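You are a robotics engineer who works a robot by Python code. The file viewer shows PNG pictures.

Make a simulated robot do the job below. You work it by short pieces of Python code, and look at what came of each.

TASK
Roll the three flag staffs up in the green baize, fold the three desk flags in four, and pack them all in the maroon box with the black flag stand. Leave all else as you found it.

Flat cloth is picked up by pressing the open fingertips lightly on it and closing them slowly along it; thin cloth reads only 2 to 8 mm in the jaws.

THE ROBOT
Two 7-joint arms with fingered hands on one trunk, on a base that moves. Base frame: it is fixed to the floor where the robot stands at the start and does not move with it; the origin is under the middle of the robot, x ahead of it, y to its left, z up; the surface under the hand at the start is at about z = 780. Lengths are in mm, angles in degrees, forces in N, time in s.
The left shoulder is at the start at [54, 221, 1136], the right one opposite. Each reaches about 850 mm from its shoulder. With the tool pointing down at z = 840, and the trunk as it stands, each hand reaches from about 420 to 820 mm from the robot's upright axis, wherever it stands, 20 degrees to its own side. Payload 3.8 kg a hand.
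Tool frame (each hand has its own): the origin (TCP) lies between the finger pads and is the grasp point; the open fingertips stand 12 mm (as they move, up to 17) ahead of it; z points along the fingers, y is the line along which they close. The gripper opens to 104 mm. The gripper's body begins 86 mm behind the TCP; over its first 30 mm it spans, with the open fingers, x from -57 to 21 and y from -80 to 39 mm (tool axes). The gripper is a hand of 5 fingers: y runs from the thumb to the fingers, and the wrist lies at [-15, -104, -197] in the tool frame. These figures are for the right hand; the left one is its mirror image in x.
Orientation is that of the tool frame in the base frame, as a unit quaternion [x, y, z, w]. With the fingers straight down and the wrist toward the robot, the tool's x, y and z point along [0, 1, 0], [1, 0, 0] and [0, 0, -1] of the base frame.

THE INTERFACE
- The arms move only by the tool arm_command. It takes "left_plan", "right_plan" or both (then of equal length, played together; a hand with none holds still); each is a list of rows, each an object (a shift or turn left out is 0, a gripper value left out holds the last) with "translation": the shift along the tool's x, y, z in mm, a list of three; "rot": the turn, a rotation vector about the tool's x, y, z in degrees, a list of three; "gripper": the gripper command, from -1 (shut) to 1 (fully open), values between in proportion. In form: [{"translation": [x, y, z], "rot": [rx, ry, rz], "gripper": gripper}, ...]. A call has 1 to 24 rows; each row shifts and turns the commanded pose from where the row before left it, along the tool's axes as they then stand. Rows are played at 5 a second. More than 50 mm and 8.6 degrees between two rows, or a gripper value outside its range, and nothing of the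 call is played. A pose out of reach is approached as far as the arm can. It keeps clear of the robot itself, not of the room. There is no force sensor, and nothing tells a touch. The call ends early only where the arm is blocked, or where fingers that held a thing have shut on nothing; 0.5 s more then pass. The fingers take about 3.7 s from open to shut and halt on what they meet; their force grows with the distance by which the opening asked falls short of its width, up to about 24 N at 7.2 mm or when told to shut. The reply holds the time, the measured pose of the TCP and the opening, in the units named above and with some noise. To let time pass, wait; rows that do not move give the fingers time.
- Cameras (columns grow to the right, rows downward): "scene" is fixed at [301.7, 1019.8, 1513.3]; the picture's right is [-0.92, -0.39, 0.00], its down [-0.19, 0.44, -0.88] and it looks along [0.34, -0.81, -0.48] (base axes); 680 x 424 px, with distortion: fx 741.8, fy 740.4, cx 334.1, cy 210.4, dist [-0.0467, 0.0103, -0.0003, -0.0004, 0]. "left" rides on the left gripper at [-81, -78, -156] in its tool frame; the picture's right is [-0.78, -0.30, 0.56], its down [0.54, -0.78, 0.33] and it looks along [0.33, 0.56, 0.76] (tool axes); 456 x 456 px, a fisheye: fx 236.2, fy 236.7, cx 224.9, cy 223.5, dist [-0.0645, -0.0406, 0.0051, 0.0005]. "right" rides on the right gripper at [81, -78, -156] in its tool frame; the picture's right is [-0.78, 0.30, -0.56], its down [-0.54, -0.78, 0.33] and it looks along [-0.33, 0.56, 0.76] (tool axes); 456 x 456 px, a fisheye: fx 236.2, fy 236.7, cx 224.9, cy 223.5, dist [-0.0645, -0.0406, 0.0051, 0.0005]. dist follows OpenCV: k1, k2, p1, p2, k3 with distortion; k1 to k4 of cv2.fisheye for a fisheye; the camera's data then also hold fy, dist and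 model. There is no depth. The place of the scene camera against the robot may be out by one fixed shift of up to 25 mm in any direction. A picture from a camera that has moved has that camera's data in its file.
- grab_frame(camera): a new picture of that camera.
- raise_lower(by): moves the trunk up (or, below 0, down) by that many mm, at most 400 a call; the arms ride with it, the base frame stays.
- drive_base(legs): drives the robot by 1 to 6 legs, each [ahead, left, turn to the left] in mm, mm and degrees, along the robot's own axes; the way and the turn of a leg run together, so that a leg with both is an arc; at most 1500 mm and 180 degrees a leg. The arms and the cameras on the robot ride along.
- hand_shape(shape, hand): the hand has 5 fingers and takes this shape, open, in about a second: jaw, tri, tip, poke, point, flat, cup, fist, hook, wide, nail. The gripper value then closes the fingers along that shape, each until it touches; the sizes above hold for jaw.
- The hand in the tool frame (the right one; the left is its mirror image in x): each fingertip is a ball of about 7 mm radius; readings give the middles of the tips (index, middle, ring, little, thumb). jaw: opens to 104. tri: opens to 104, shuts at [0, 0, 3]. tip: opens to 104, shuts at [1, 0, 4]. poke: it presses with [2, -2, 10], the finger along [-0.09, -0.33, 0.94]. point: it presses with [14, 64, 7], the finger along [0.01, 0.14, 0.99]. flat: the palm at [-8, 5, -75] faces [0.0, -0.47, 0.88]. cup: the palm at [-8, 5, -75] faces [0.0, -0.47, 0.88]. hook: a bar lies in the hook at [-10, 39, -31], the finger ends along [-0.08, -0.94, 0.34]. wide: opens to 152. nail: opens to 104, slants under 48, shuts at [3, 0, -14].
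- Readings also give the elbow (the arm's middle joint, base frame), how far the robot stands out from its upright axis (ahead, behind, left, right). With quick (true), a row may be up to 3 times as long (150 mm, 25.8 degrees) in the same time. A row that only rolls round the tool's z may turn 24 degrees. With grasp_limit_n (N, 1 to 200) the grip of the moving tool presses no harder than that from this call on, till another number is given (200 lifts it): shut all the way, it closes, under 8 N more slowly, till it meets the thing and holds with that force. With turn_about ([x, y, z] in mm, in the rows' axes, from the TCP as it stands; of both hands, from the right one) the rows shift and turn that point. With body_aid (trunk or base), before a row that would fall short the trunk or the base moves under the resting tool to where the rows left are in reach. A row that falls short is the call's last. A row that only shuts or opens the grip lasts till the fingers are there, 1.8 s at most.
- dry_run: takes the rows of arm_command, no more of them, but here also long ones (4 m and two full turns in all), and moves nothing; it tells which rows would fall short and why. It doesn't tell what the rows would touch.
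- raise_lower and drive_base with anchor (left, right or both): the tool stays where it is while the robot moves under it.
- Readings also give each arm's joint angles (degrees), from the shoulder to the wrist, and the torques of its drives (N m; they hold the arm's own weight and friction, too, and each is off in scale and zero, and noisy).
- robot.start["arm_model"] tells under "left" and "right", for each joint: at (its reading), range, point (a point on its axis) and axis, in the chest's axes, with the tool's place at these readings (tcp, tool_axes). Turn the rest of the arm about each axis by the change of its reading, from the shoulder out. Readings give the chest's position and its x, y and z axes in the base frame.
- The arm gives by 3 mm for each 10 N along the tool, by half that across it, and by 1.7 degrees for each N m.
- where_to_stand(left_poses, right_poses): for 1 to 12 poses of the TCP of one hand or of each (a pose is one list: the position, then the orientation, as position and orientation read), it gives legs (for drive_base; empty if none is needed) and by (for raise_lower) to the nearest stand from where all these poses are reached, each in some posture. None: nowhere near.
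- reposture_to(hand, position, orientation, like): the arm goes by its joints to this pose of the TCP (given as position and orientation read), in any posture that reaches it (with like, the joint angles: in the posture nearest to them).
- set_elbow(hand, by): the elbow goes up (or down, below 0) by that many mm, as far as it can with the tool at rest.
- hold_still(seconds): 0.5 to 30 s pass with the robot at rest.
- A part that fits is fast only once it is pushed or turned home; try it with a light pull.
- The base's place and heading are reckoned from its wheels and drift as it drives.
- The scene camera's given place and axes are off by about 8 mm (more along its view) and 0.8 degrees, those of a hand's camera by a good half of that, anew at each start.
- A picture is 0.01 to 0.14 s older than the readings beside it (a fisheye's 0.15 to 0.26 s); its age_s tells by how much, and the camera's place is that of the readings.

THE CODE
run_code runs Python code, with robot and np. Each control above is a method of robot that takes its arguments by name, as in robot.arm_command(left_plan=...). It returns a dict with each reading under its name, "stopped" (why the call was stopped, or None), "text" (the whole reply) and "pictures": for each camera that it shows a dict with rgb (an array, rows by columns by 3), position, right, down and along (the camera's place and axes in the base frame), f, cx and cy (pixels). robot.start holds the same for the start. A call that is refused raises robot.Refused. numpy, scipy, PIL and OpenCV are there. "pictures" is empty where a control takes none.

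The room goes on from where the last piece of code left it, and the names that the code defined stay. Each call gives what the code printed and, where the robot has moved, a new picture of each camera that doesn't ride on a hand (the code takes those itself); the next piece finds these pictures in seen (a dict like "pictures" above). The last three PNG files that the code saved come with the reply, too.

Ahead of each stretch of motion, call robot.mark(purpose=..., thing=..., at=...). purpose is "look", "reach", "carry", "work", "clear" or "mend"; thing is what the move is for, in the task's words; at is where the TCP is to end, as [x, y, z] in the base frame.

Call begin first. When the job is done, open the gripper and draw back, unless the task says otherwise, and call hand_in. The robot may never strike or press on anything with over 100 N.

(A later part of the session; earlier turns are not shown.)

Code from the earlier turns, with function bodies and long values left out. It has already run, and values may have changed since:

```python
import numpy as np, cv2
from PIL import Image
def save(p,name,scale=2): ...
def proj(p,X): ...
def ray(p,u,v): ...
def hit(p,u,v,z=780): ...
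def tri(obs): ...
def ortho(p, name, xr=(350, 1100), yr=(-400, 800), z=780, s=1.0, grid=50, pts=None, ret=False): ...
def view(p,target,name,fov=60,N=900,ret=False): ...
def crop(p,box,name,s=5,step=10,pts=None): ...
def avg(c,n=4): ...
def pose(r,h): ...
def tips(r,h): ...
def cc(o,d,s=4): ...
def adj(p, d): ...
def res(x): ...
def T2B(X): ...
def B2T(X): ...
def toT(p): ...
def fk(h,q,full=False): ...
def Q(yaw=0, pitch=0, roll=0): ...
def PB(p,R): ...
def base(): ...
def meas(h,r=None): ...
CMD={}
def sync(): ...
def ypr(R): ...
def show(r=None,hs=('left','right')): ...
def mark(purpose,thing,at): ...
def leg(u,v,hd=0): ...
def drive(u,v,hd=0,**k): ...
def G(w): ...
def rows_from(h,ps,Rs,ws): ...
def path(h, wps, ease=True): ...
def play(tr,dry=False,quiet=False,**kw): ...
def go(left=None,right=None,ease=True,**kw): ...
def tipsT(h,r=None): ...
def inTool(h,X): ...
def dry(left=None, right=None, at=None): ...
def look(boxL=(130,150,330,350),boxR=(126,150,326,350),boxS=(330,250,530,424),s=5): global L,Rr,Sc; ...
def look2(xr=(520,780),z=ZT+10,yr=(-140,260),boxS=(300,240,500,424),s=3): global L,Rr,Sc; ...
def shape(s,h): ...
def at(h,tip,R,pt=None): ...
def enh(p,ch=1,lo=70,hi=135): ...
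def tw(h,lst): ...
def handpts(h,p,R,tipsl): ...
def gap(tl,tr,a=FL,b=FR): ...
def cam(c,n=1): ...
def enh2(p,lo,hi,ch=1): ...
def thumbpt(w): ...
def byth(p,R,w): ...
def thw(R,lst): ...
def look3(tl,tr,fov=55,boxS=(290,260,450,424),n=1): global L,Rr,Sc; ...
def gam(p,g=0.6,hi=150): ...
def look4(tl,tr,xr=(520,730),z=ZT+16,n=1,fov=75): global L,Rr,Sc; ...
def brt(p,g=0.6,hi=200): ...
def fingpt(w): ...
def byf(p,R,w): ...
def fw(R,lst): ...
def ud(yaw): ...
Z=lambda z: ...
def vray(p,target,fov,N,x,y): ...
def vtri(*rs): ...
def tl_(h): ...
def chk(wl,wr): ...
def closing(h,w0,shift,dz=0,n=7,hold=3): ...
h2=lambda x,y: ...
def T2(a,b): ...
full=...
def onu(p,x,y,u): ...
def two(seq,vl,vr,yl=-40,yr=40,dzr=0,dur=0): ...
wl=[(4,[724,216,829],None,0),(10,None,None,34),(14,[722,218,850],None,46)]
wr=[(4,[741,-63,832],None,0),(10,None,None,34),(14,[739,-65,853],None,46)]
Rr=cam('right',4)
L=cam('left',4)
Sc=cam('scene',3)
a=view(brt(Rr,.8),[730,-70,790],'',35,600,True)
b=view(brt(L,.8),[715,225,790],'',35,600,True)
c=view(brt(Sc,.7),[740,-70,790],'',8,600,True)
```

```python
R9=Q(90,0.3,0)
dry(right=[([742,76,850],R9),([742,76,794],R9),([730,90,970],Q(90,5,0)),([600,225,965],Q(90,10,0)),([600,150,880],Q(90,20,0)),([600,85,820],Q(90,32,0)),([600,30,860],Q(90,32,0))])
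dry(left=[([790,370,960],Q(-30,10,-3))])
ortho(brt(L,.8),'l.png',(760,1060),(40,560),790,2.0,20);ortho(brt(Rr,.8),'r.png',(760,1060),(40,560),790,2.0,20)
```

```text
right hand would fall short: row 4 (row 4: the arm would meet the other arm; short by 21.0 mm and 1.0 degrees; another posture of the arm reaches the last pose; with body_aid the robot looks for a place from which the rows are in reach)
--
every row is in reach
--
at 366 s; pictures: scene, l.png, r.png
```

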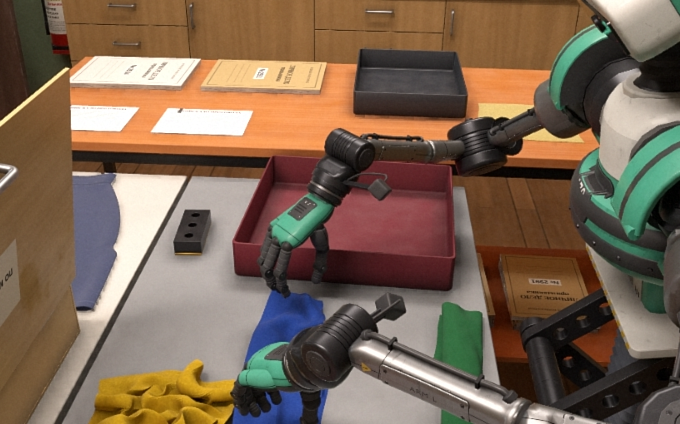

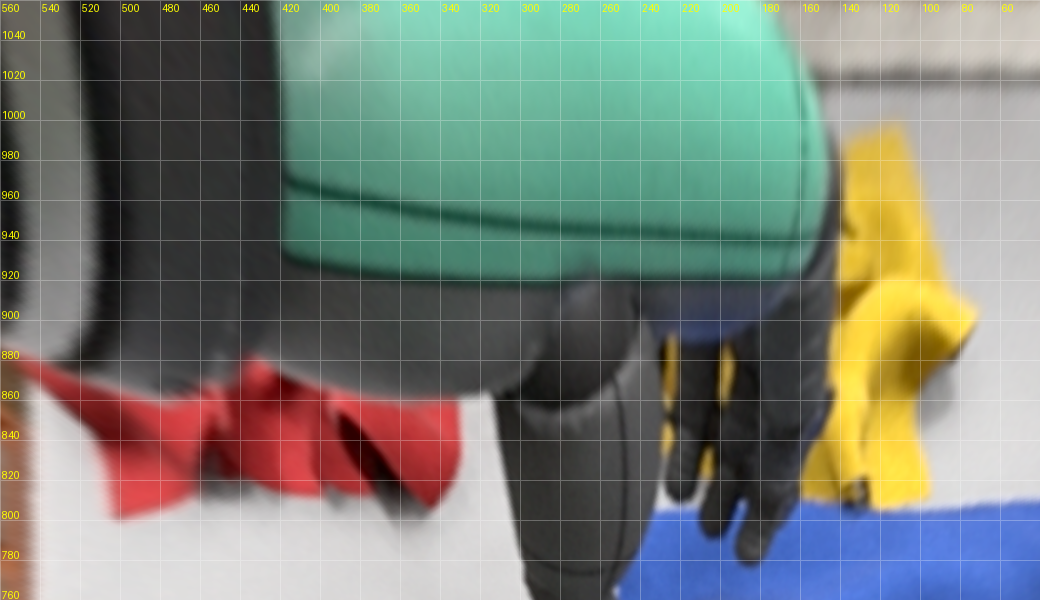

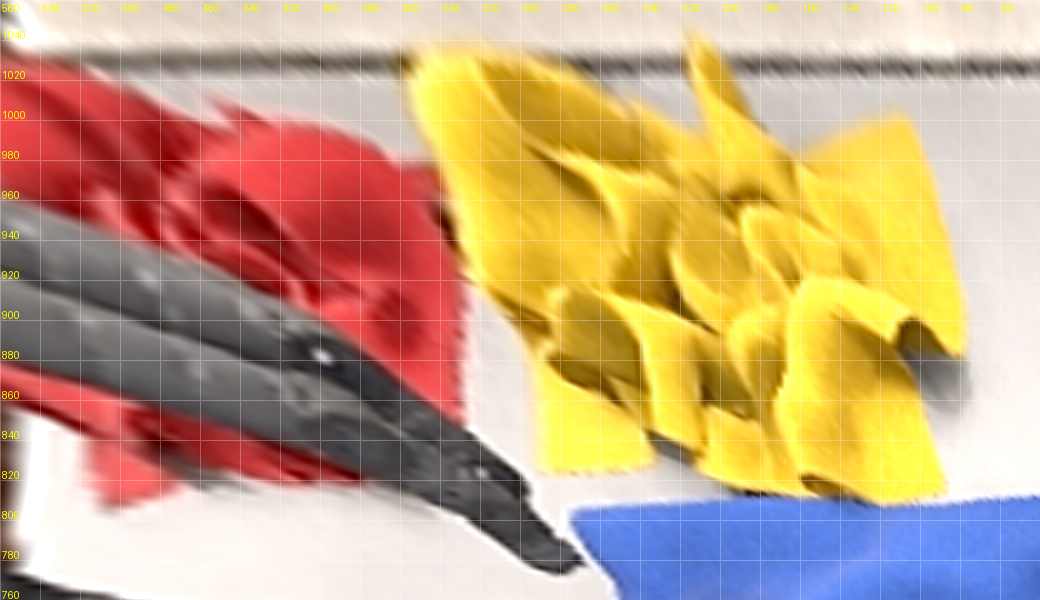

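```python
PL=([790,380,950],Q(-30,10,-3))
dry(left=[PL]*7,right=[([742,76,850],R9),([742,76,794],R9),([730,90,970],Q(90,5,0)),([600,225,965],Q(90,10,0)),([600,150,880],Q(90,20,0)),([600,85,820],Q(90,32,0)),([600,30,860],Q(90,32,0))])
```

```text
every row is in reach
--
at 366 s; pictures: scene
```

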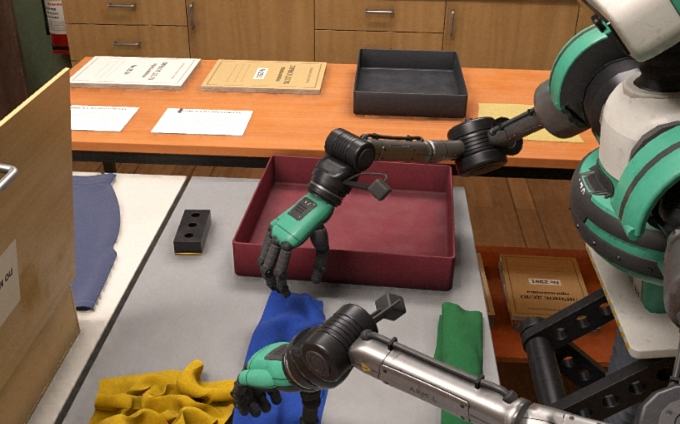

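```python
wl=[(3,[730,250,890],None,50),(10,PL[0],PL[1],58)]
wr=[(6,[741,20,850],Q(72,1,1),66),(11,[742,76,820],R9,72)]
if chk(wl,wr):
    mark('reach','blue desk flag',[742,76,795])
    r=go(left=wl,right=wr)
    Rr=cam('right',2);L=cam('left',2)
    tp=tipsT('right')
    ortho(brt(Rr,.7),'r.png',(640,860),(-140,300),788,2.4,20,pts=[list(t) for t in tp]);full(L,'l.png')
```

```text
min gap 208.0 reach True
t 368.9 stopped None base [ 2.143e+02 -1.910e+01 -1.000e-01] chest [ 228.  -20. 1144.] bow 8.2
left [789.4 380.3 950.3] [-30.2  10.1  -2.9] err [-0.6  0.3  0.3] w 57.3 q [61, 75, -47, 86, 105, -55, -30] elb [ 356.  478. 1096.]
   tips [[-7.0, 36.2, 4.5], [11.7, 35.8, 4.2], [26.3, 35.4, 0.2], [41.5, 38.4, -12.5], [-0.8, -36.9, 3.1]] tq [10.31, 8.56, 8.52, 1.54, 0.3, 0.77, -0.16]
right [741.6  76.4 818.8] [89.9  0.5  0.3] err [-0.4  0.4 -1.2] w 73.1 q [63, 7, -55, 68, 72, -72, -45] elb [ 516. -252.  981.]
   tips [[6.7, 41.6, 4.7], [-10.7, 43.6, 3.8], [-28.5, 44.0, -0.4], [-42.1, 41.2, -11.4], [-0.7, -43.1, 3.6]] tq [15.41, -1.76, 5.51, 4.7, 0.56, 0.64, -0.05]
at 369 s; pictures: scene, r.png, l.png
```

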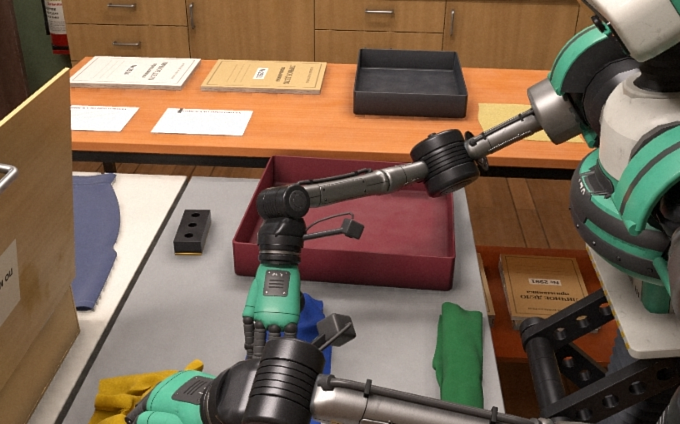

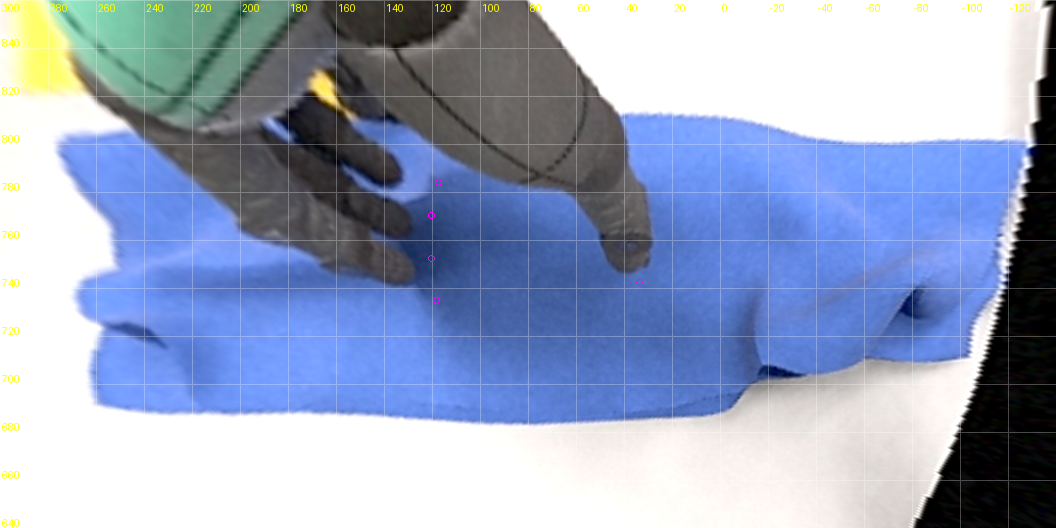

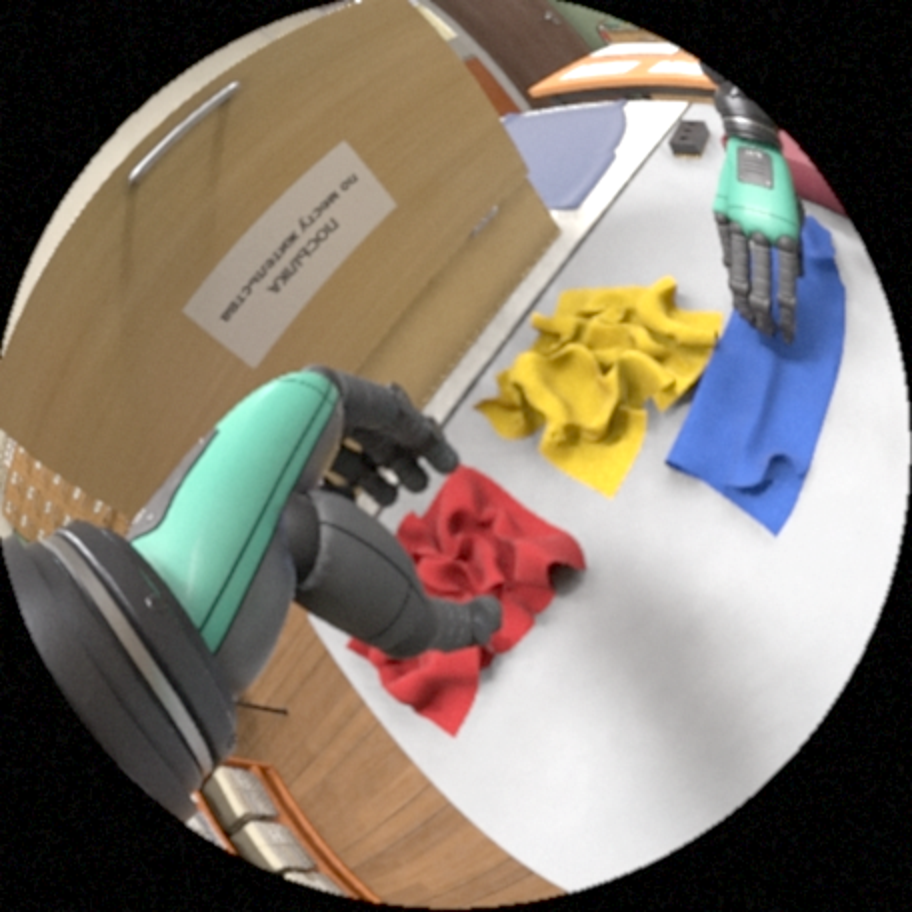

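```python
P=np.array([743,74.5,795.])
r=go(right=[(4,P+Z(1),R9,72)])
e=meas('right')[0][2]
P[2]=e-4.5
r=go(right=[(1,P,None,72),(12,P+Z(-.5),None,26)],ease=False)
Rr=cam('right',2);L=cam('left',2)
full(Rr,'r.png');view(brt(L,.8),[745,75,800],'l.png',45,800)
```

```text
t 370.2 stopped None base [ 2.143e+02 -1.910e+01 -1.000e-01] chest [ 228.  -20. 1144.] bow 8.2
right [743.   75.5 798.4] [89.8  0.4  0.1] err [0.  1.  2.4] w 73.1 q [62, 6, -56, 66, 72, -71, -48] elb [ 512. -250.  976.]
   tips [[6.7, 41.6, 4.7], [-10.8, 43.1, 2.9], [-28.5, 44.0, -0.4], [-42.1, 41.2, -11.4], [-0.7, -43.1, 3.6]] tq [12.18, -0.51, 3.74, 2.9, 0.07, 0.23, -0.16]
t 375.8 stopped None base [ 2.144e+02 -1.910e+01 -1.000e-01] chest [ 228.  -20. 1144.] bow 8.2
right [743.1  76.1 796.9] [89.8  0.6  0. ] err [0.1 1.6 3.5] w 22.6 q [62, 6, -55, 66, 72, -70, -48] elb [ 512. -248.  975.]
   tips [[6.4, 13.1, 1.5], [-10.4, 17.8, 2.4], [-27.6, 15.7, -0.1], [-42.7, 18.0, -11.5], [1.0, -5.1, -0.9]] tq [12.66, -0.45, 3.4, 2.22, -0.1, -0.16, -0.14]
at 376 s; pictures: scene, r.png, l.png
```

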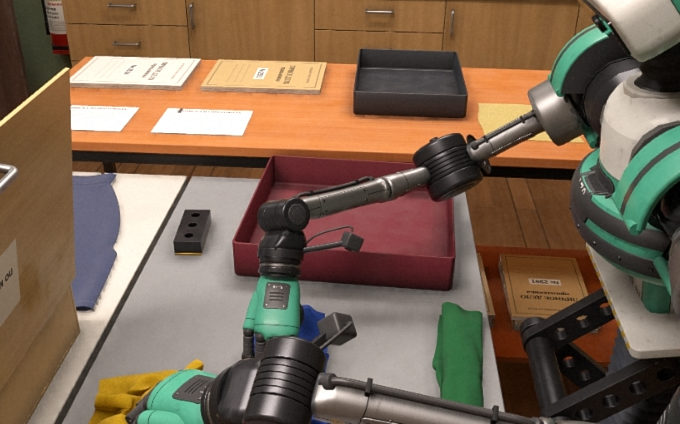

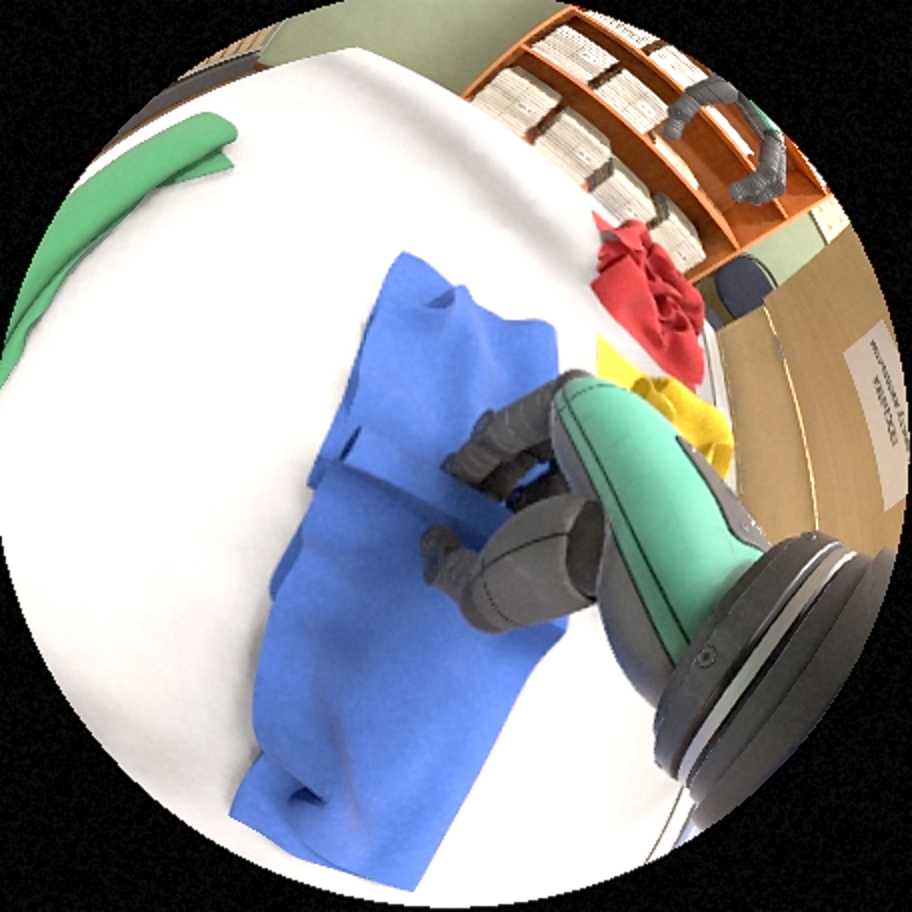

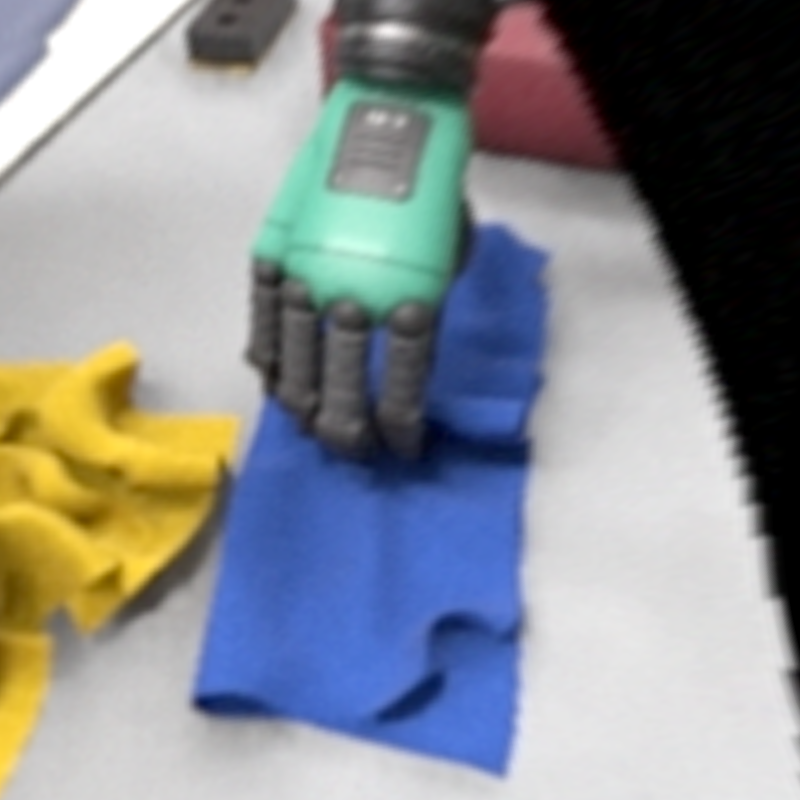

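```python
for q in [(403,252),(231,816),(555,325),(413,889)]: print(hit(Rr,*h2(*q),784).round(0))
Rr=cam('right',4);Sc=cam('scene',3)
view(brt(Rr,.8),[700,75,795],'r.png',40,900)
ortho(brt(Rr,.7),'l.png',(640,860),(-140,300),788,2.4,20)
```

```text
[670. 224. 784.]
[705. -74. 784.]
[785. 264. 784.]
[ 797. -101.  784.]
at 376 s; pictures: r.png, l.png
```

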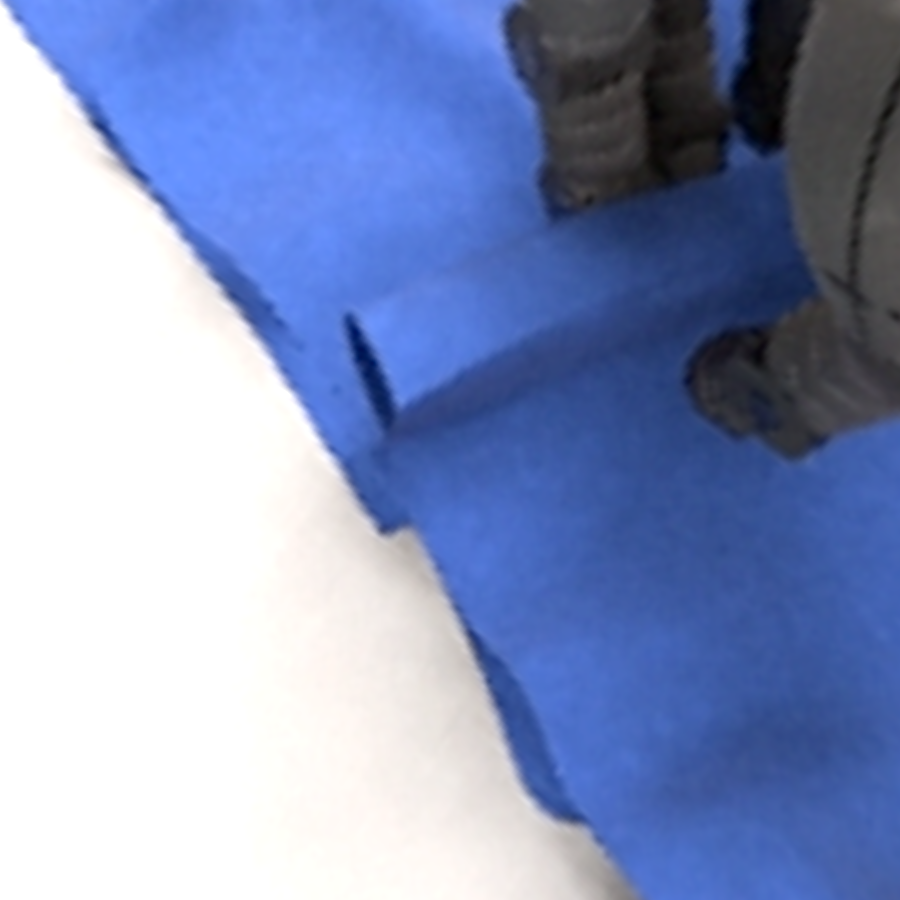

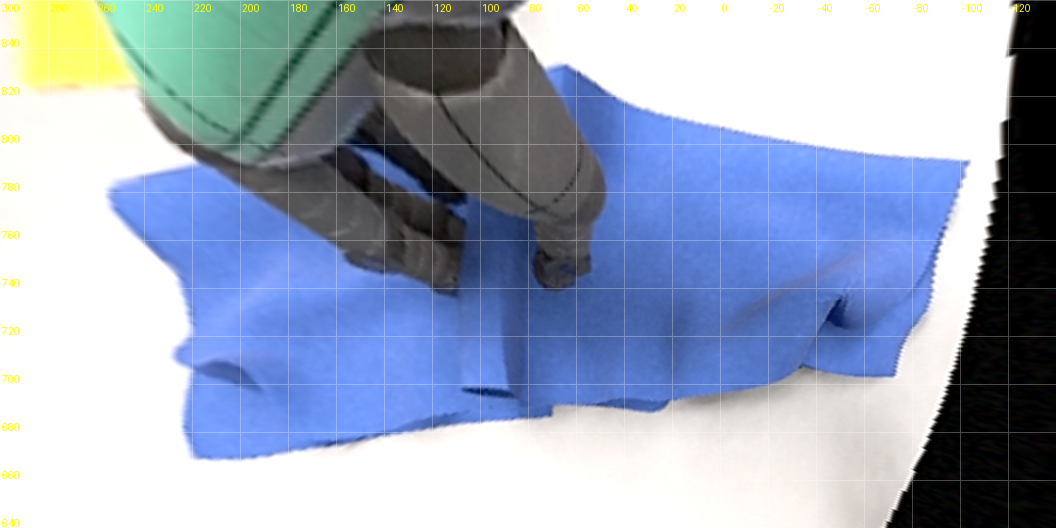

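```python
p,R=CMD['right']
mark('work','blue desk flag',[738,80,900])
r=go(right=[(5,p+Z(1.5),None,0),(7,None,None,0),(10,p+Z(22),None,0),(16,[738,80,890],Q(90,2,0),0)],grasp_limit_n=18)
Rr=cam('right',2);L=cam('left',2)
full(Rr,'r.png');view(brt(L,.8),[745,75,830],'l.png',45,800)
```

```text
t 380.0 stopped None base [ 2.144e+02 -1.910e+01 -1.000e-01] chest [ 229.  -20. 1144.] bow 8.2
right [738.2  79.6 889.4] [89.8  2.2  0.1] err [ 0.2 -0.4 -0.6] w 5.2 q [68, 8, -53, 74, 75, -77, -40] elb [ 527. -259. 1002.]
   tips [[4.6, 11.2, 5.5], [-11.7, 10.5, 4.4], [-27.5, 4.5, -0.6], [-42.4, 6.8, -12.2], [1.3, -1.6, 0.6]] tq [16.45, -2.31, 6.45, 3.93, 0.72, 0.56, -0.13]
at 380 s; pictures: scene, r.png, l.png
```

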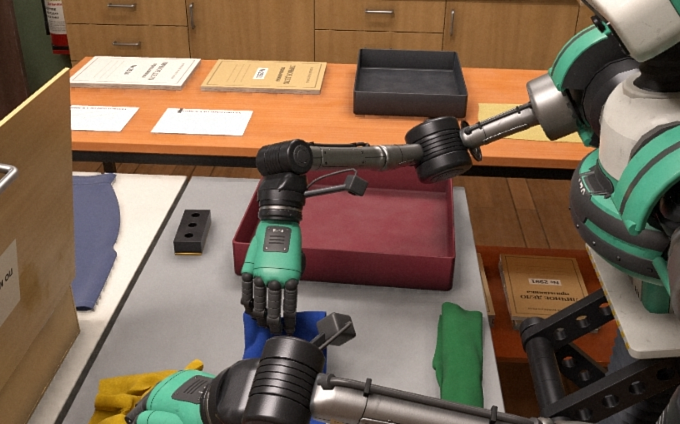

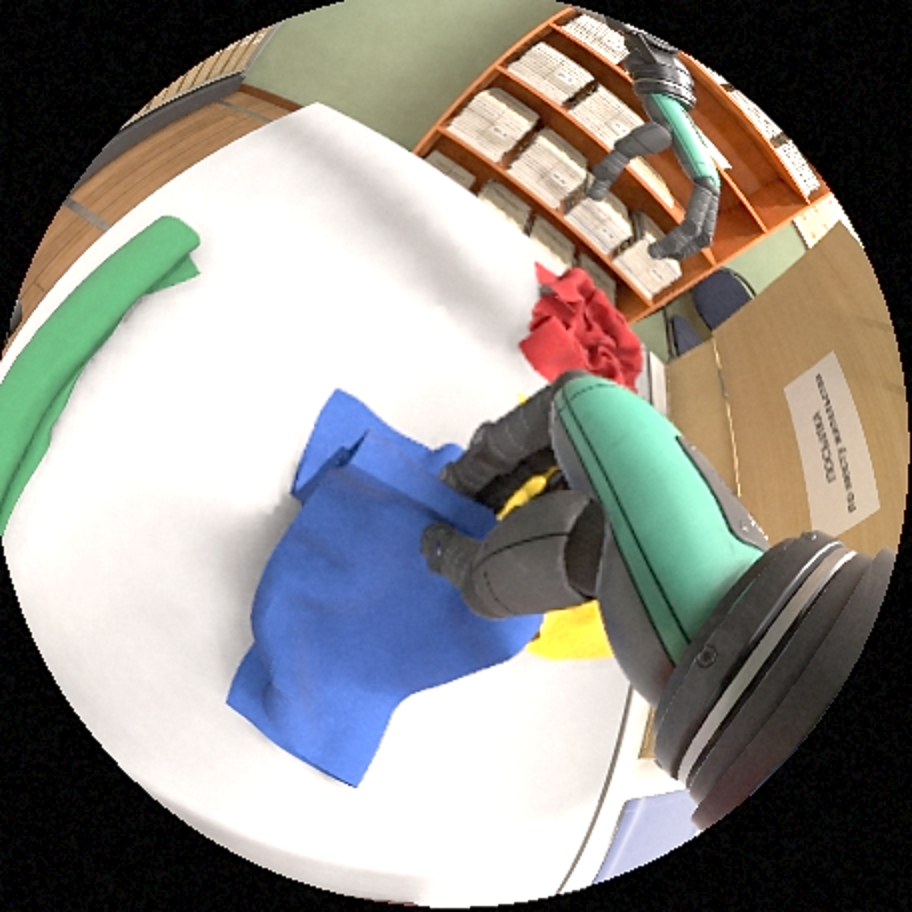

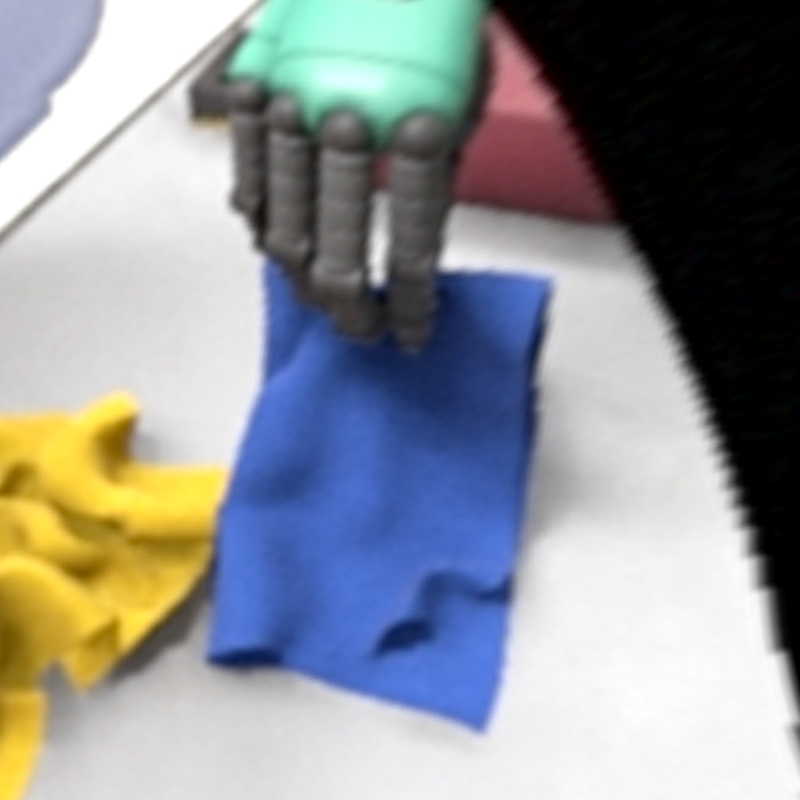

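```python
wr=[(6,[722,100,965],Q(90,4,0),0),(13,[615,215,985],Q(90,6,0),0)]
if chk(None,wr):
    mark('work','blue desk flag',[615,215,985])
    r=go(right=wr)
    Rr=cam('right',2);L=cam('left',2);Sc=cam('scene',2)
    full(Rr,'r.png');full(L,'l.png');view(brt(Sc,.7),[615,215,900],'s.png',22,800)
```

```text
min gap 116.0 reach True
t 383.3 stopped None base [ 2.143e+02 -1.910e+01 -1.000e-01] chest [ 229.  -20. 1144.] bow 8.2
right [615.2 214.8 984.8] [89.8  6.1  0. ] err [ 0.2 -0.2 -0.2] w 5.2 q [79, -2, -64, 87, 74, -71, -10] elb [ 546. -206. 1051.]
   tips [[4.6, 11.2, 5.5], [-11.7, 10.5, 4.4], [-27.5, 4.5, -0.6], [-42.4, 6.8, -12.2], [1.3, -1.6, 0.6]] tq [14.3, -2.56, 7.93, 2.05, 0.25, 0.89, -0.12]
at 384 s; pictures: scene, r.png, l.png, s.png
```

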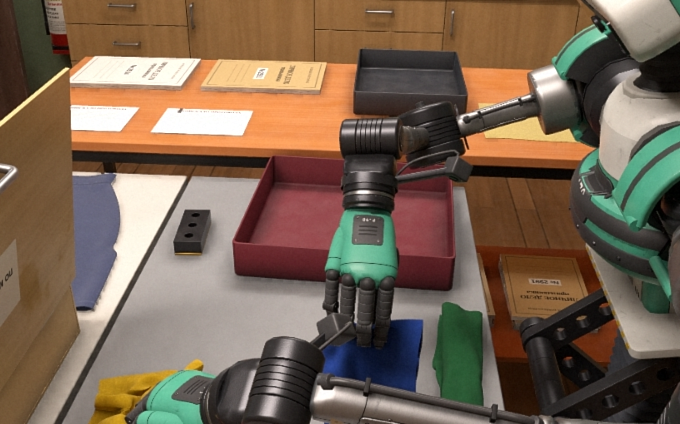

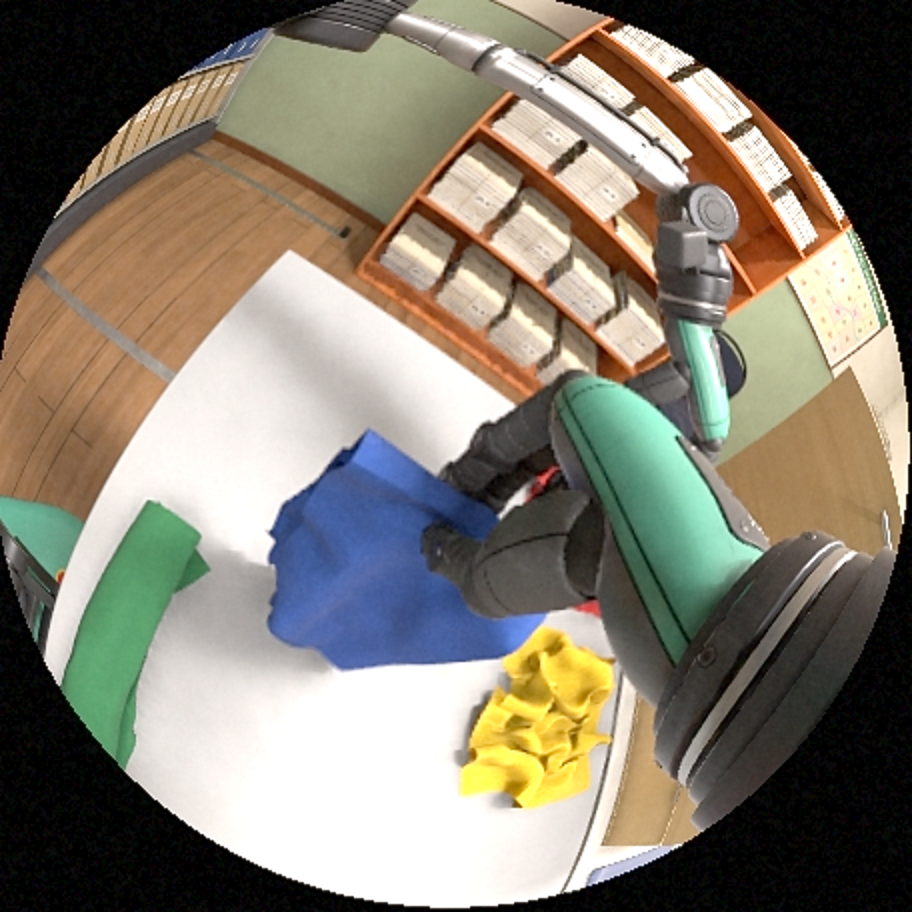

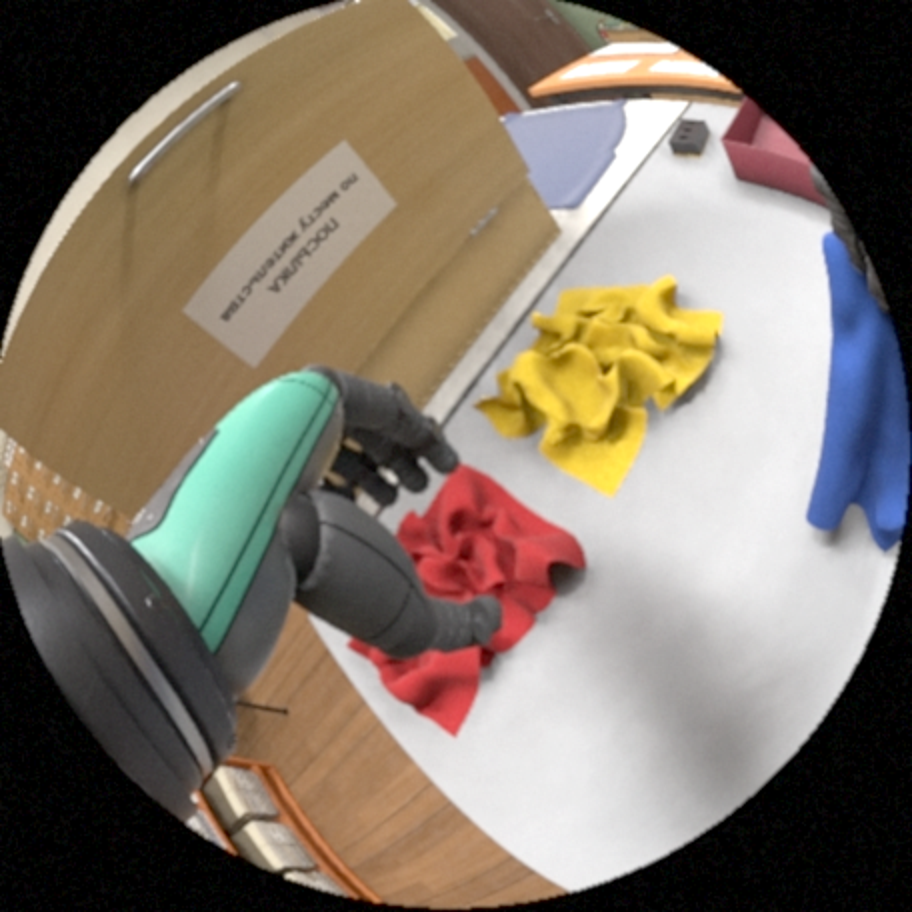

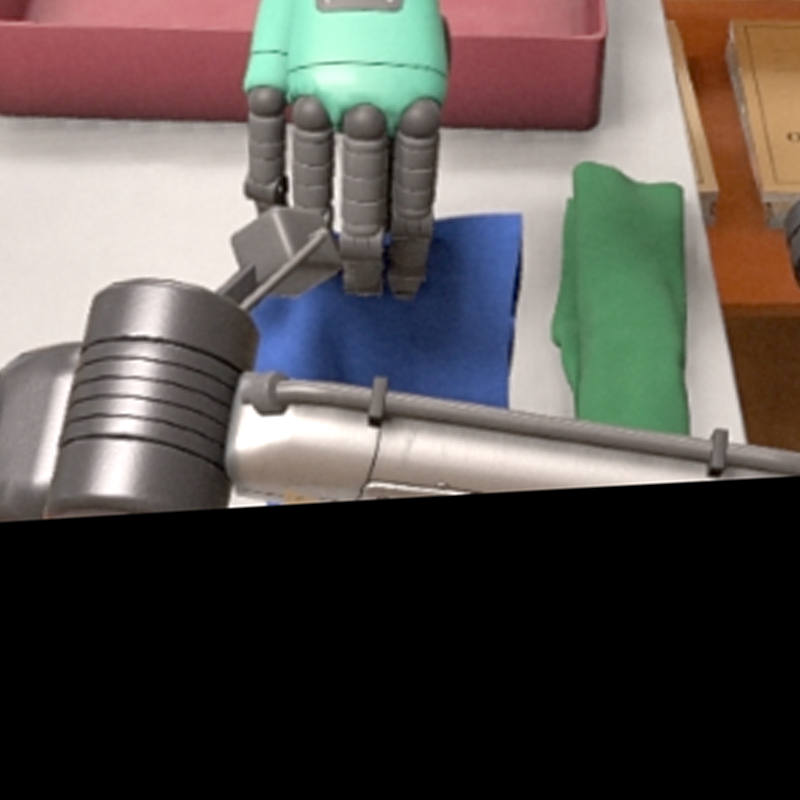

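```python
wr=[(4,[606,175,955],Q(90,10,0),0),(8,[603,125,910],Q(90,16,0),0),(12,[602,75,860],Q(90,24,0),0),(17,[602,30,818],Q(90,34,0),0)]
if chk(None,wr):
    mark('work','blue desk flag',[602,30,818])
    r=go(right=wr)
    Rr=cam('right',2);L=cam('left',2);Sc=cam('scene',2)
    full(Rr,'r.png');full(L,'l.png');view(brt(Sc,.7),[615,80,820],'s.png',18,800)
```

```text
min gap 124.0 reach True
t 388.5 stopped None base [ 2.143e+02 -1.910e+01 -1.000e-01] chest [ 228.  -20. 1144.] bow 8.2
right [602.5  29.6 817. ] [89.9 34.1  0.1] err [ 0.5 -0.4 -1. ] w 5.1 q [34, 38, -50, 107, 103, -45, -65] elb [ 389. -405.  926.]
   tips [[6.1, 11.7, 4.8], [-11.7, 10.5, 4.4], [-27.5, 4.5, -0.6], [-42.4, 6.8, -12.2], [1.3, -1.6, 0.6]] tq [9.57, 1.27, 5.74, 4.68, 0.93, 0.41, -0.1]
at 389 s; pictures: scene, r.png, l.png, s.png
```

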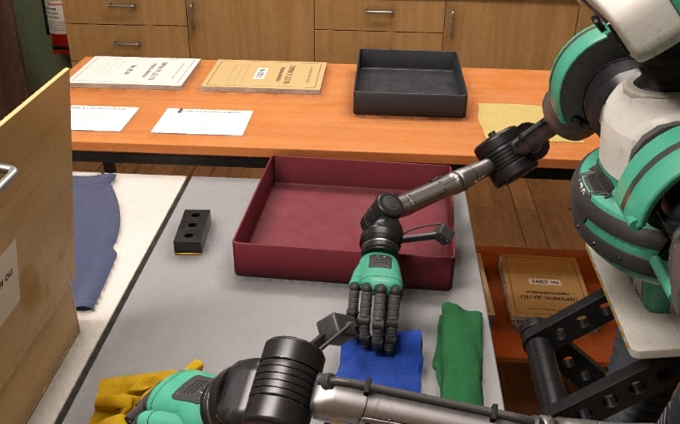

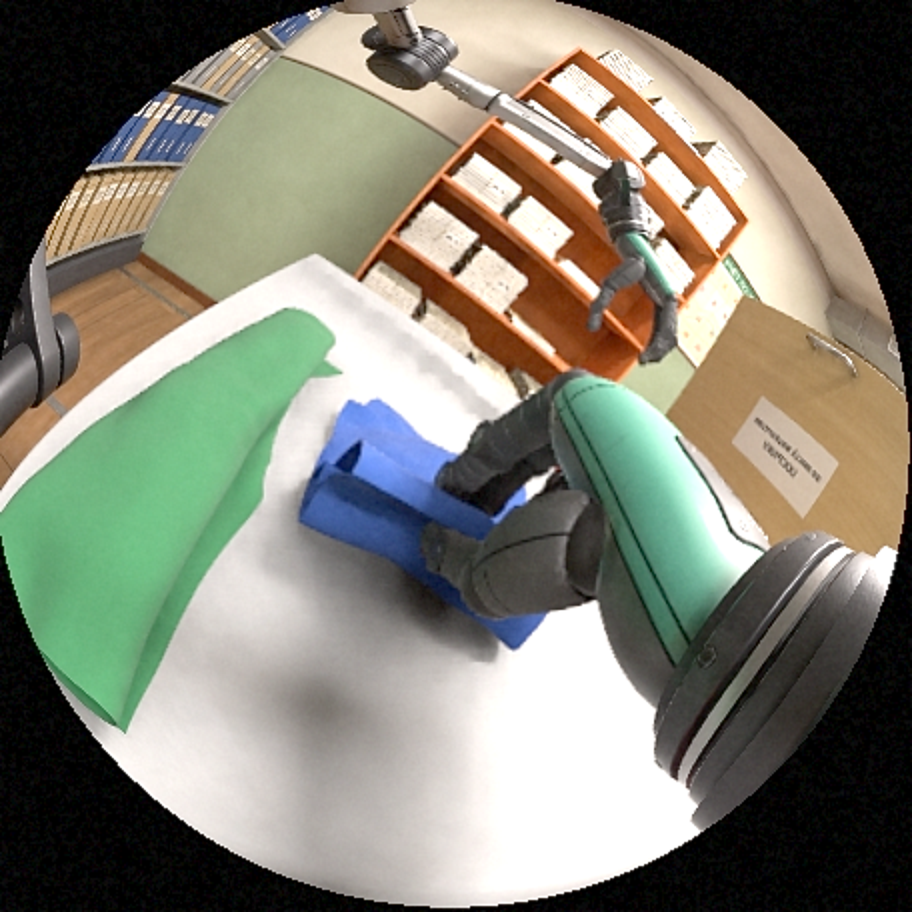

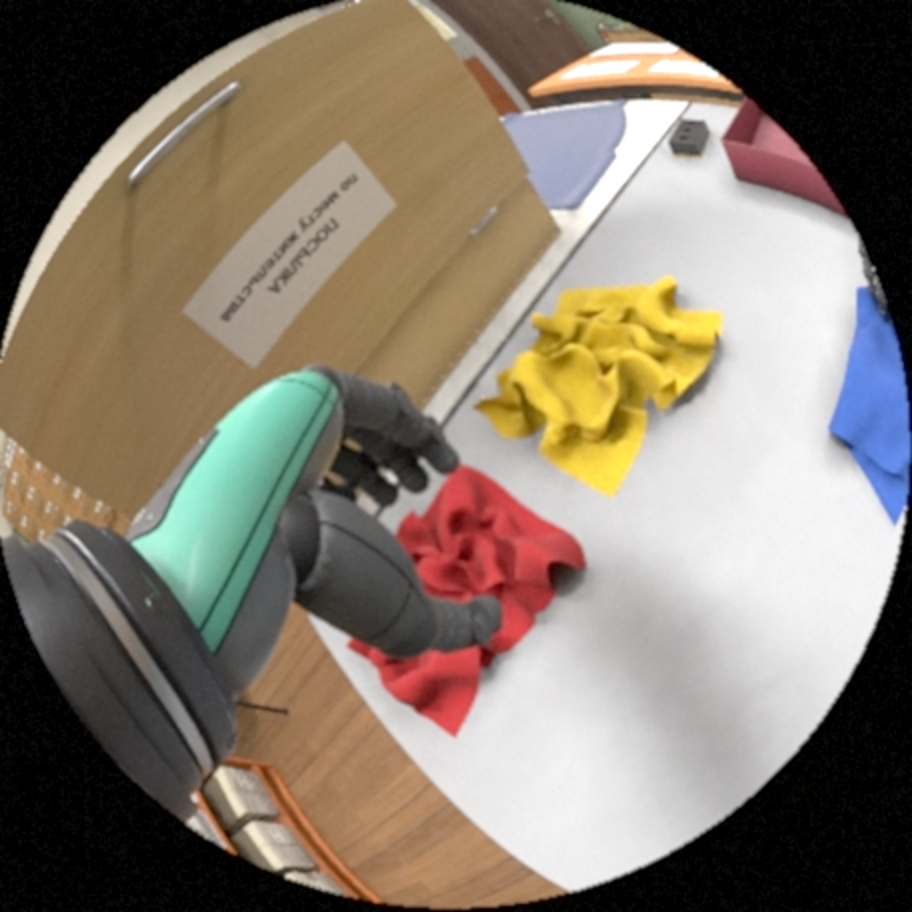

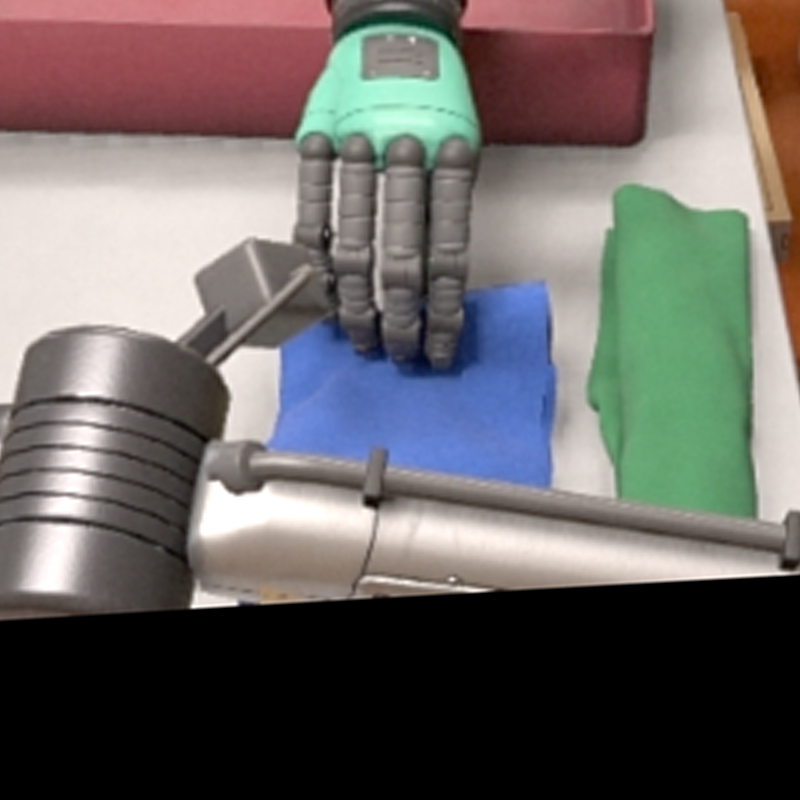

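```python
wr=[(6,[602,27,819],None,32),(10,[602,-2,832],Q(90,30,0),46),(15,[606,-20,885],Q(86,18,0),56)]
if chk(None,wr):
    mark('clear','blue desk flag',[606,-20,885])
    r=go(right=wr)
    Rr=cam('right',3);L=cam('left',2);Sc=cam('scene',2)
    full(Rr,'r.png');ortho(brt(Rr,.7),'l.png',(500,720),(-60,240),790,3,20);view(brt(Sc,.7),[615,80,800],'s.png',14,800)
```

```text
min gap 369.0 reach True
t 392.9 stopped None base [ 2.143e+02 -1.910e+01 -1.000e-01] chest [ 228.  -20. 1144.] bow 8.2
right [606.6 -20.4 884.8] [85.9 18.3 -0.2] err [ 0.6 -0.4 -0.2] w 54.9 q [48, 48, -52, 120, 89, -54, -35] elb [ 417. -444.  985.]
   tips [[5.5, 35.0, 3.7], [-10.8, 34.7, 3.8], [-27.0, 36.5, -0.1], [-41.4, 37.6, -12.4], [0.0, -35.1, 3.2]] tq [10.07, 2.87, 6.85, 2.68, 0.65, 0.77, -0.12]
at 393 s; pictures: scene, r.png, l.png, s.png
```

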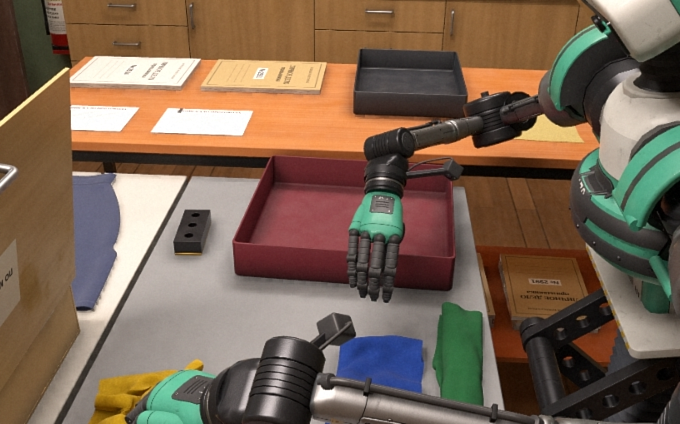

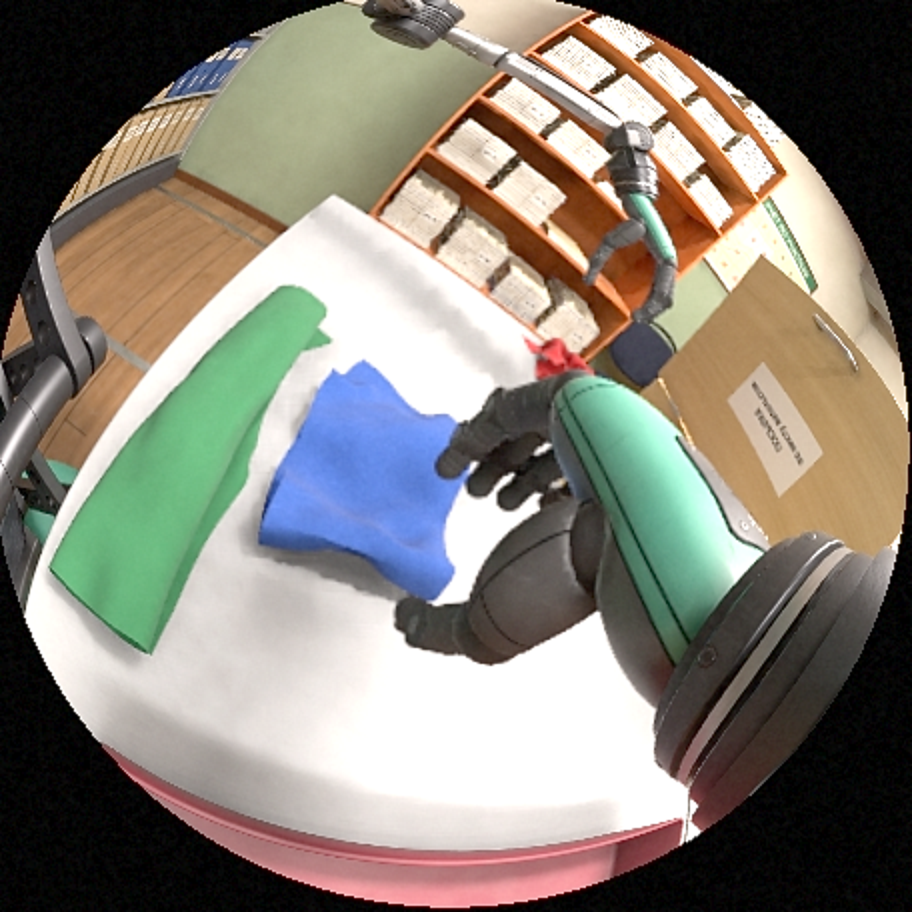

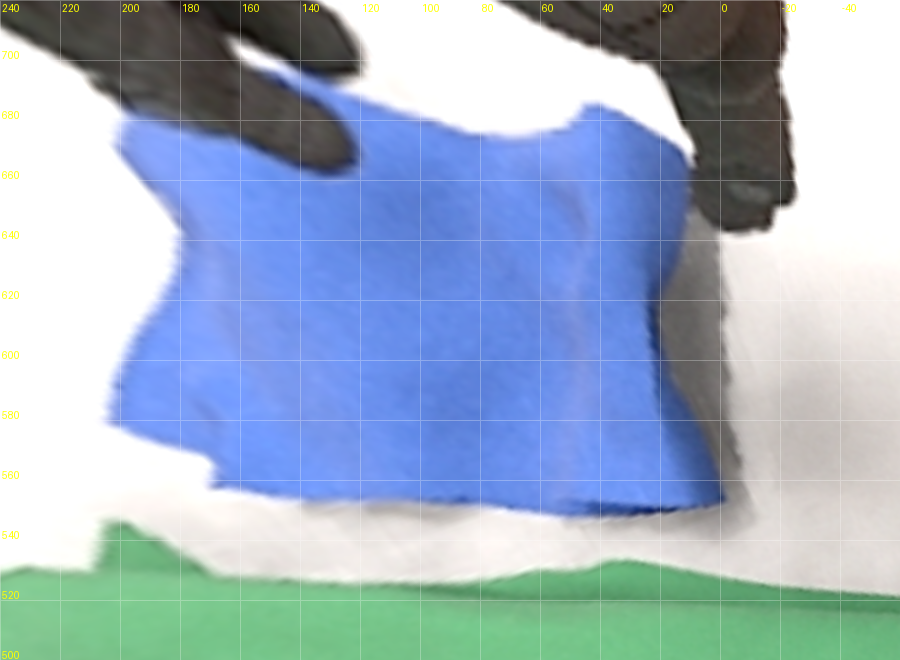

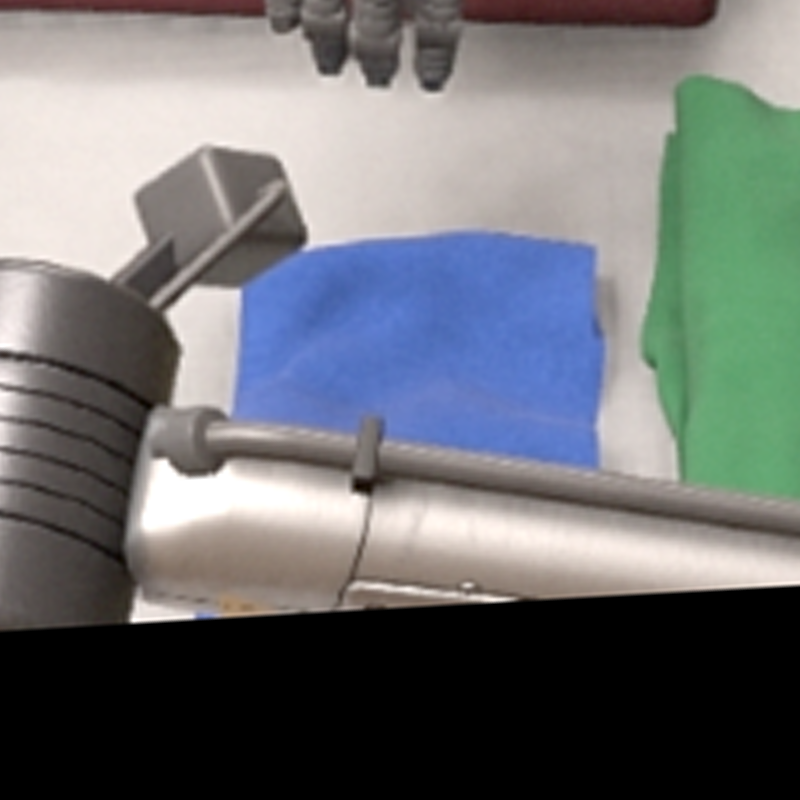

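```python
L=cam('left',4)
ortho(brt(L,.9,230),'l.png',(780,1040),(60,330),786,3.4,20)
dry(left=[([815,300,880],Q(-40,4,-2)),([857,264,795],Q(-40,0,-1)),([700,322,1040],Q(-40,18,-3)),([832,322,885],Q(-40,10,-3))],
    right=[([810,85,880],Q(40,4,2)),([850,120,795],Q(40,0,1)),([700,50,1040],Q(40,18,3)),([832,50,885],Q(40,10,3))])
```

```text
every row is in reach
--
at 393 s; pictures: scene, l.png
```

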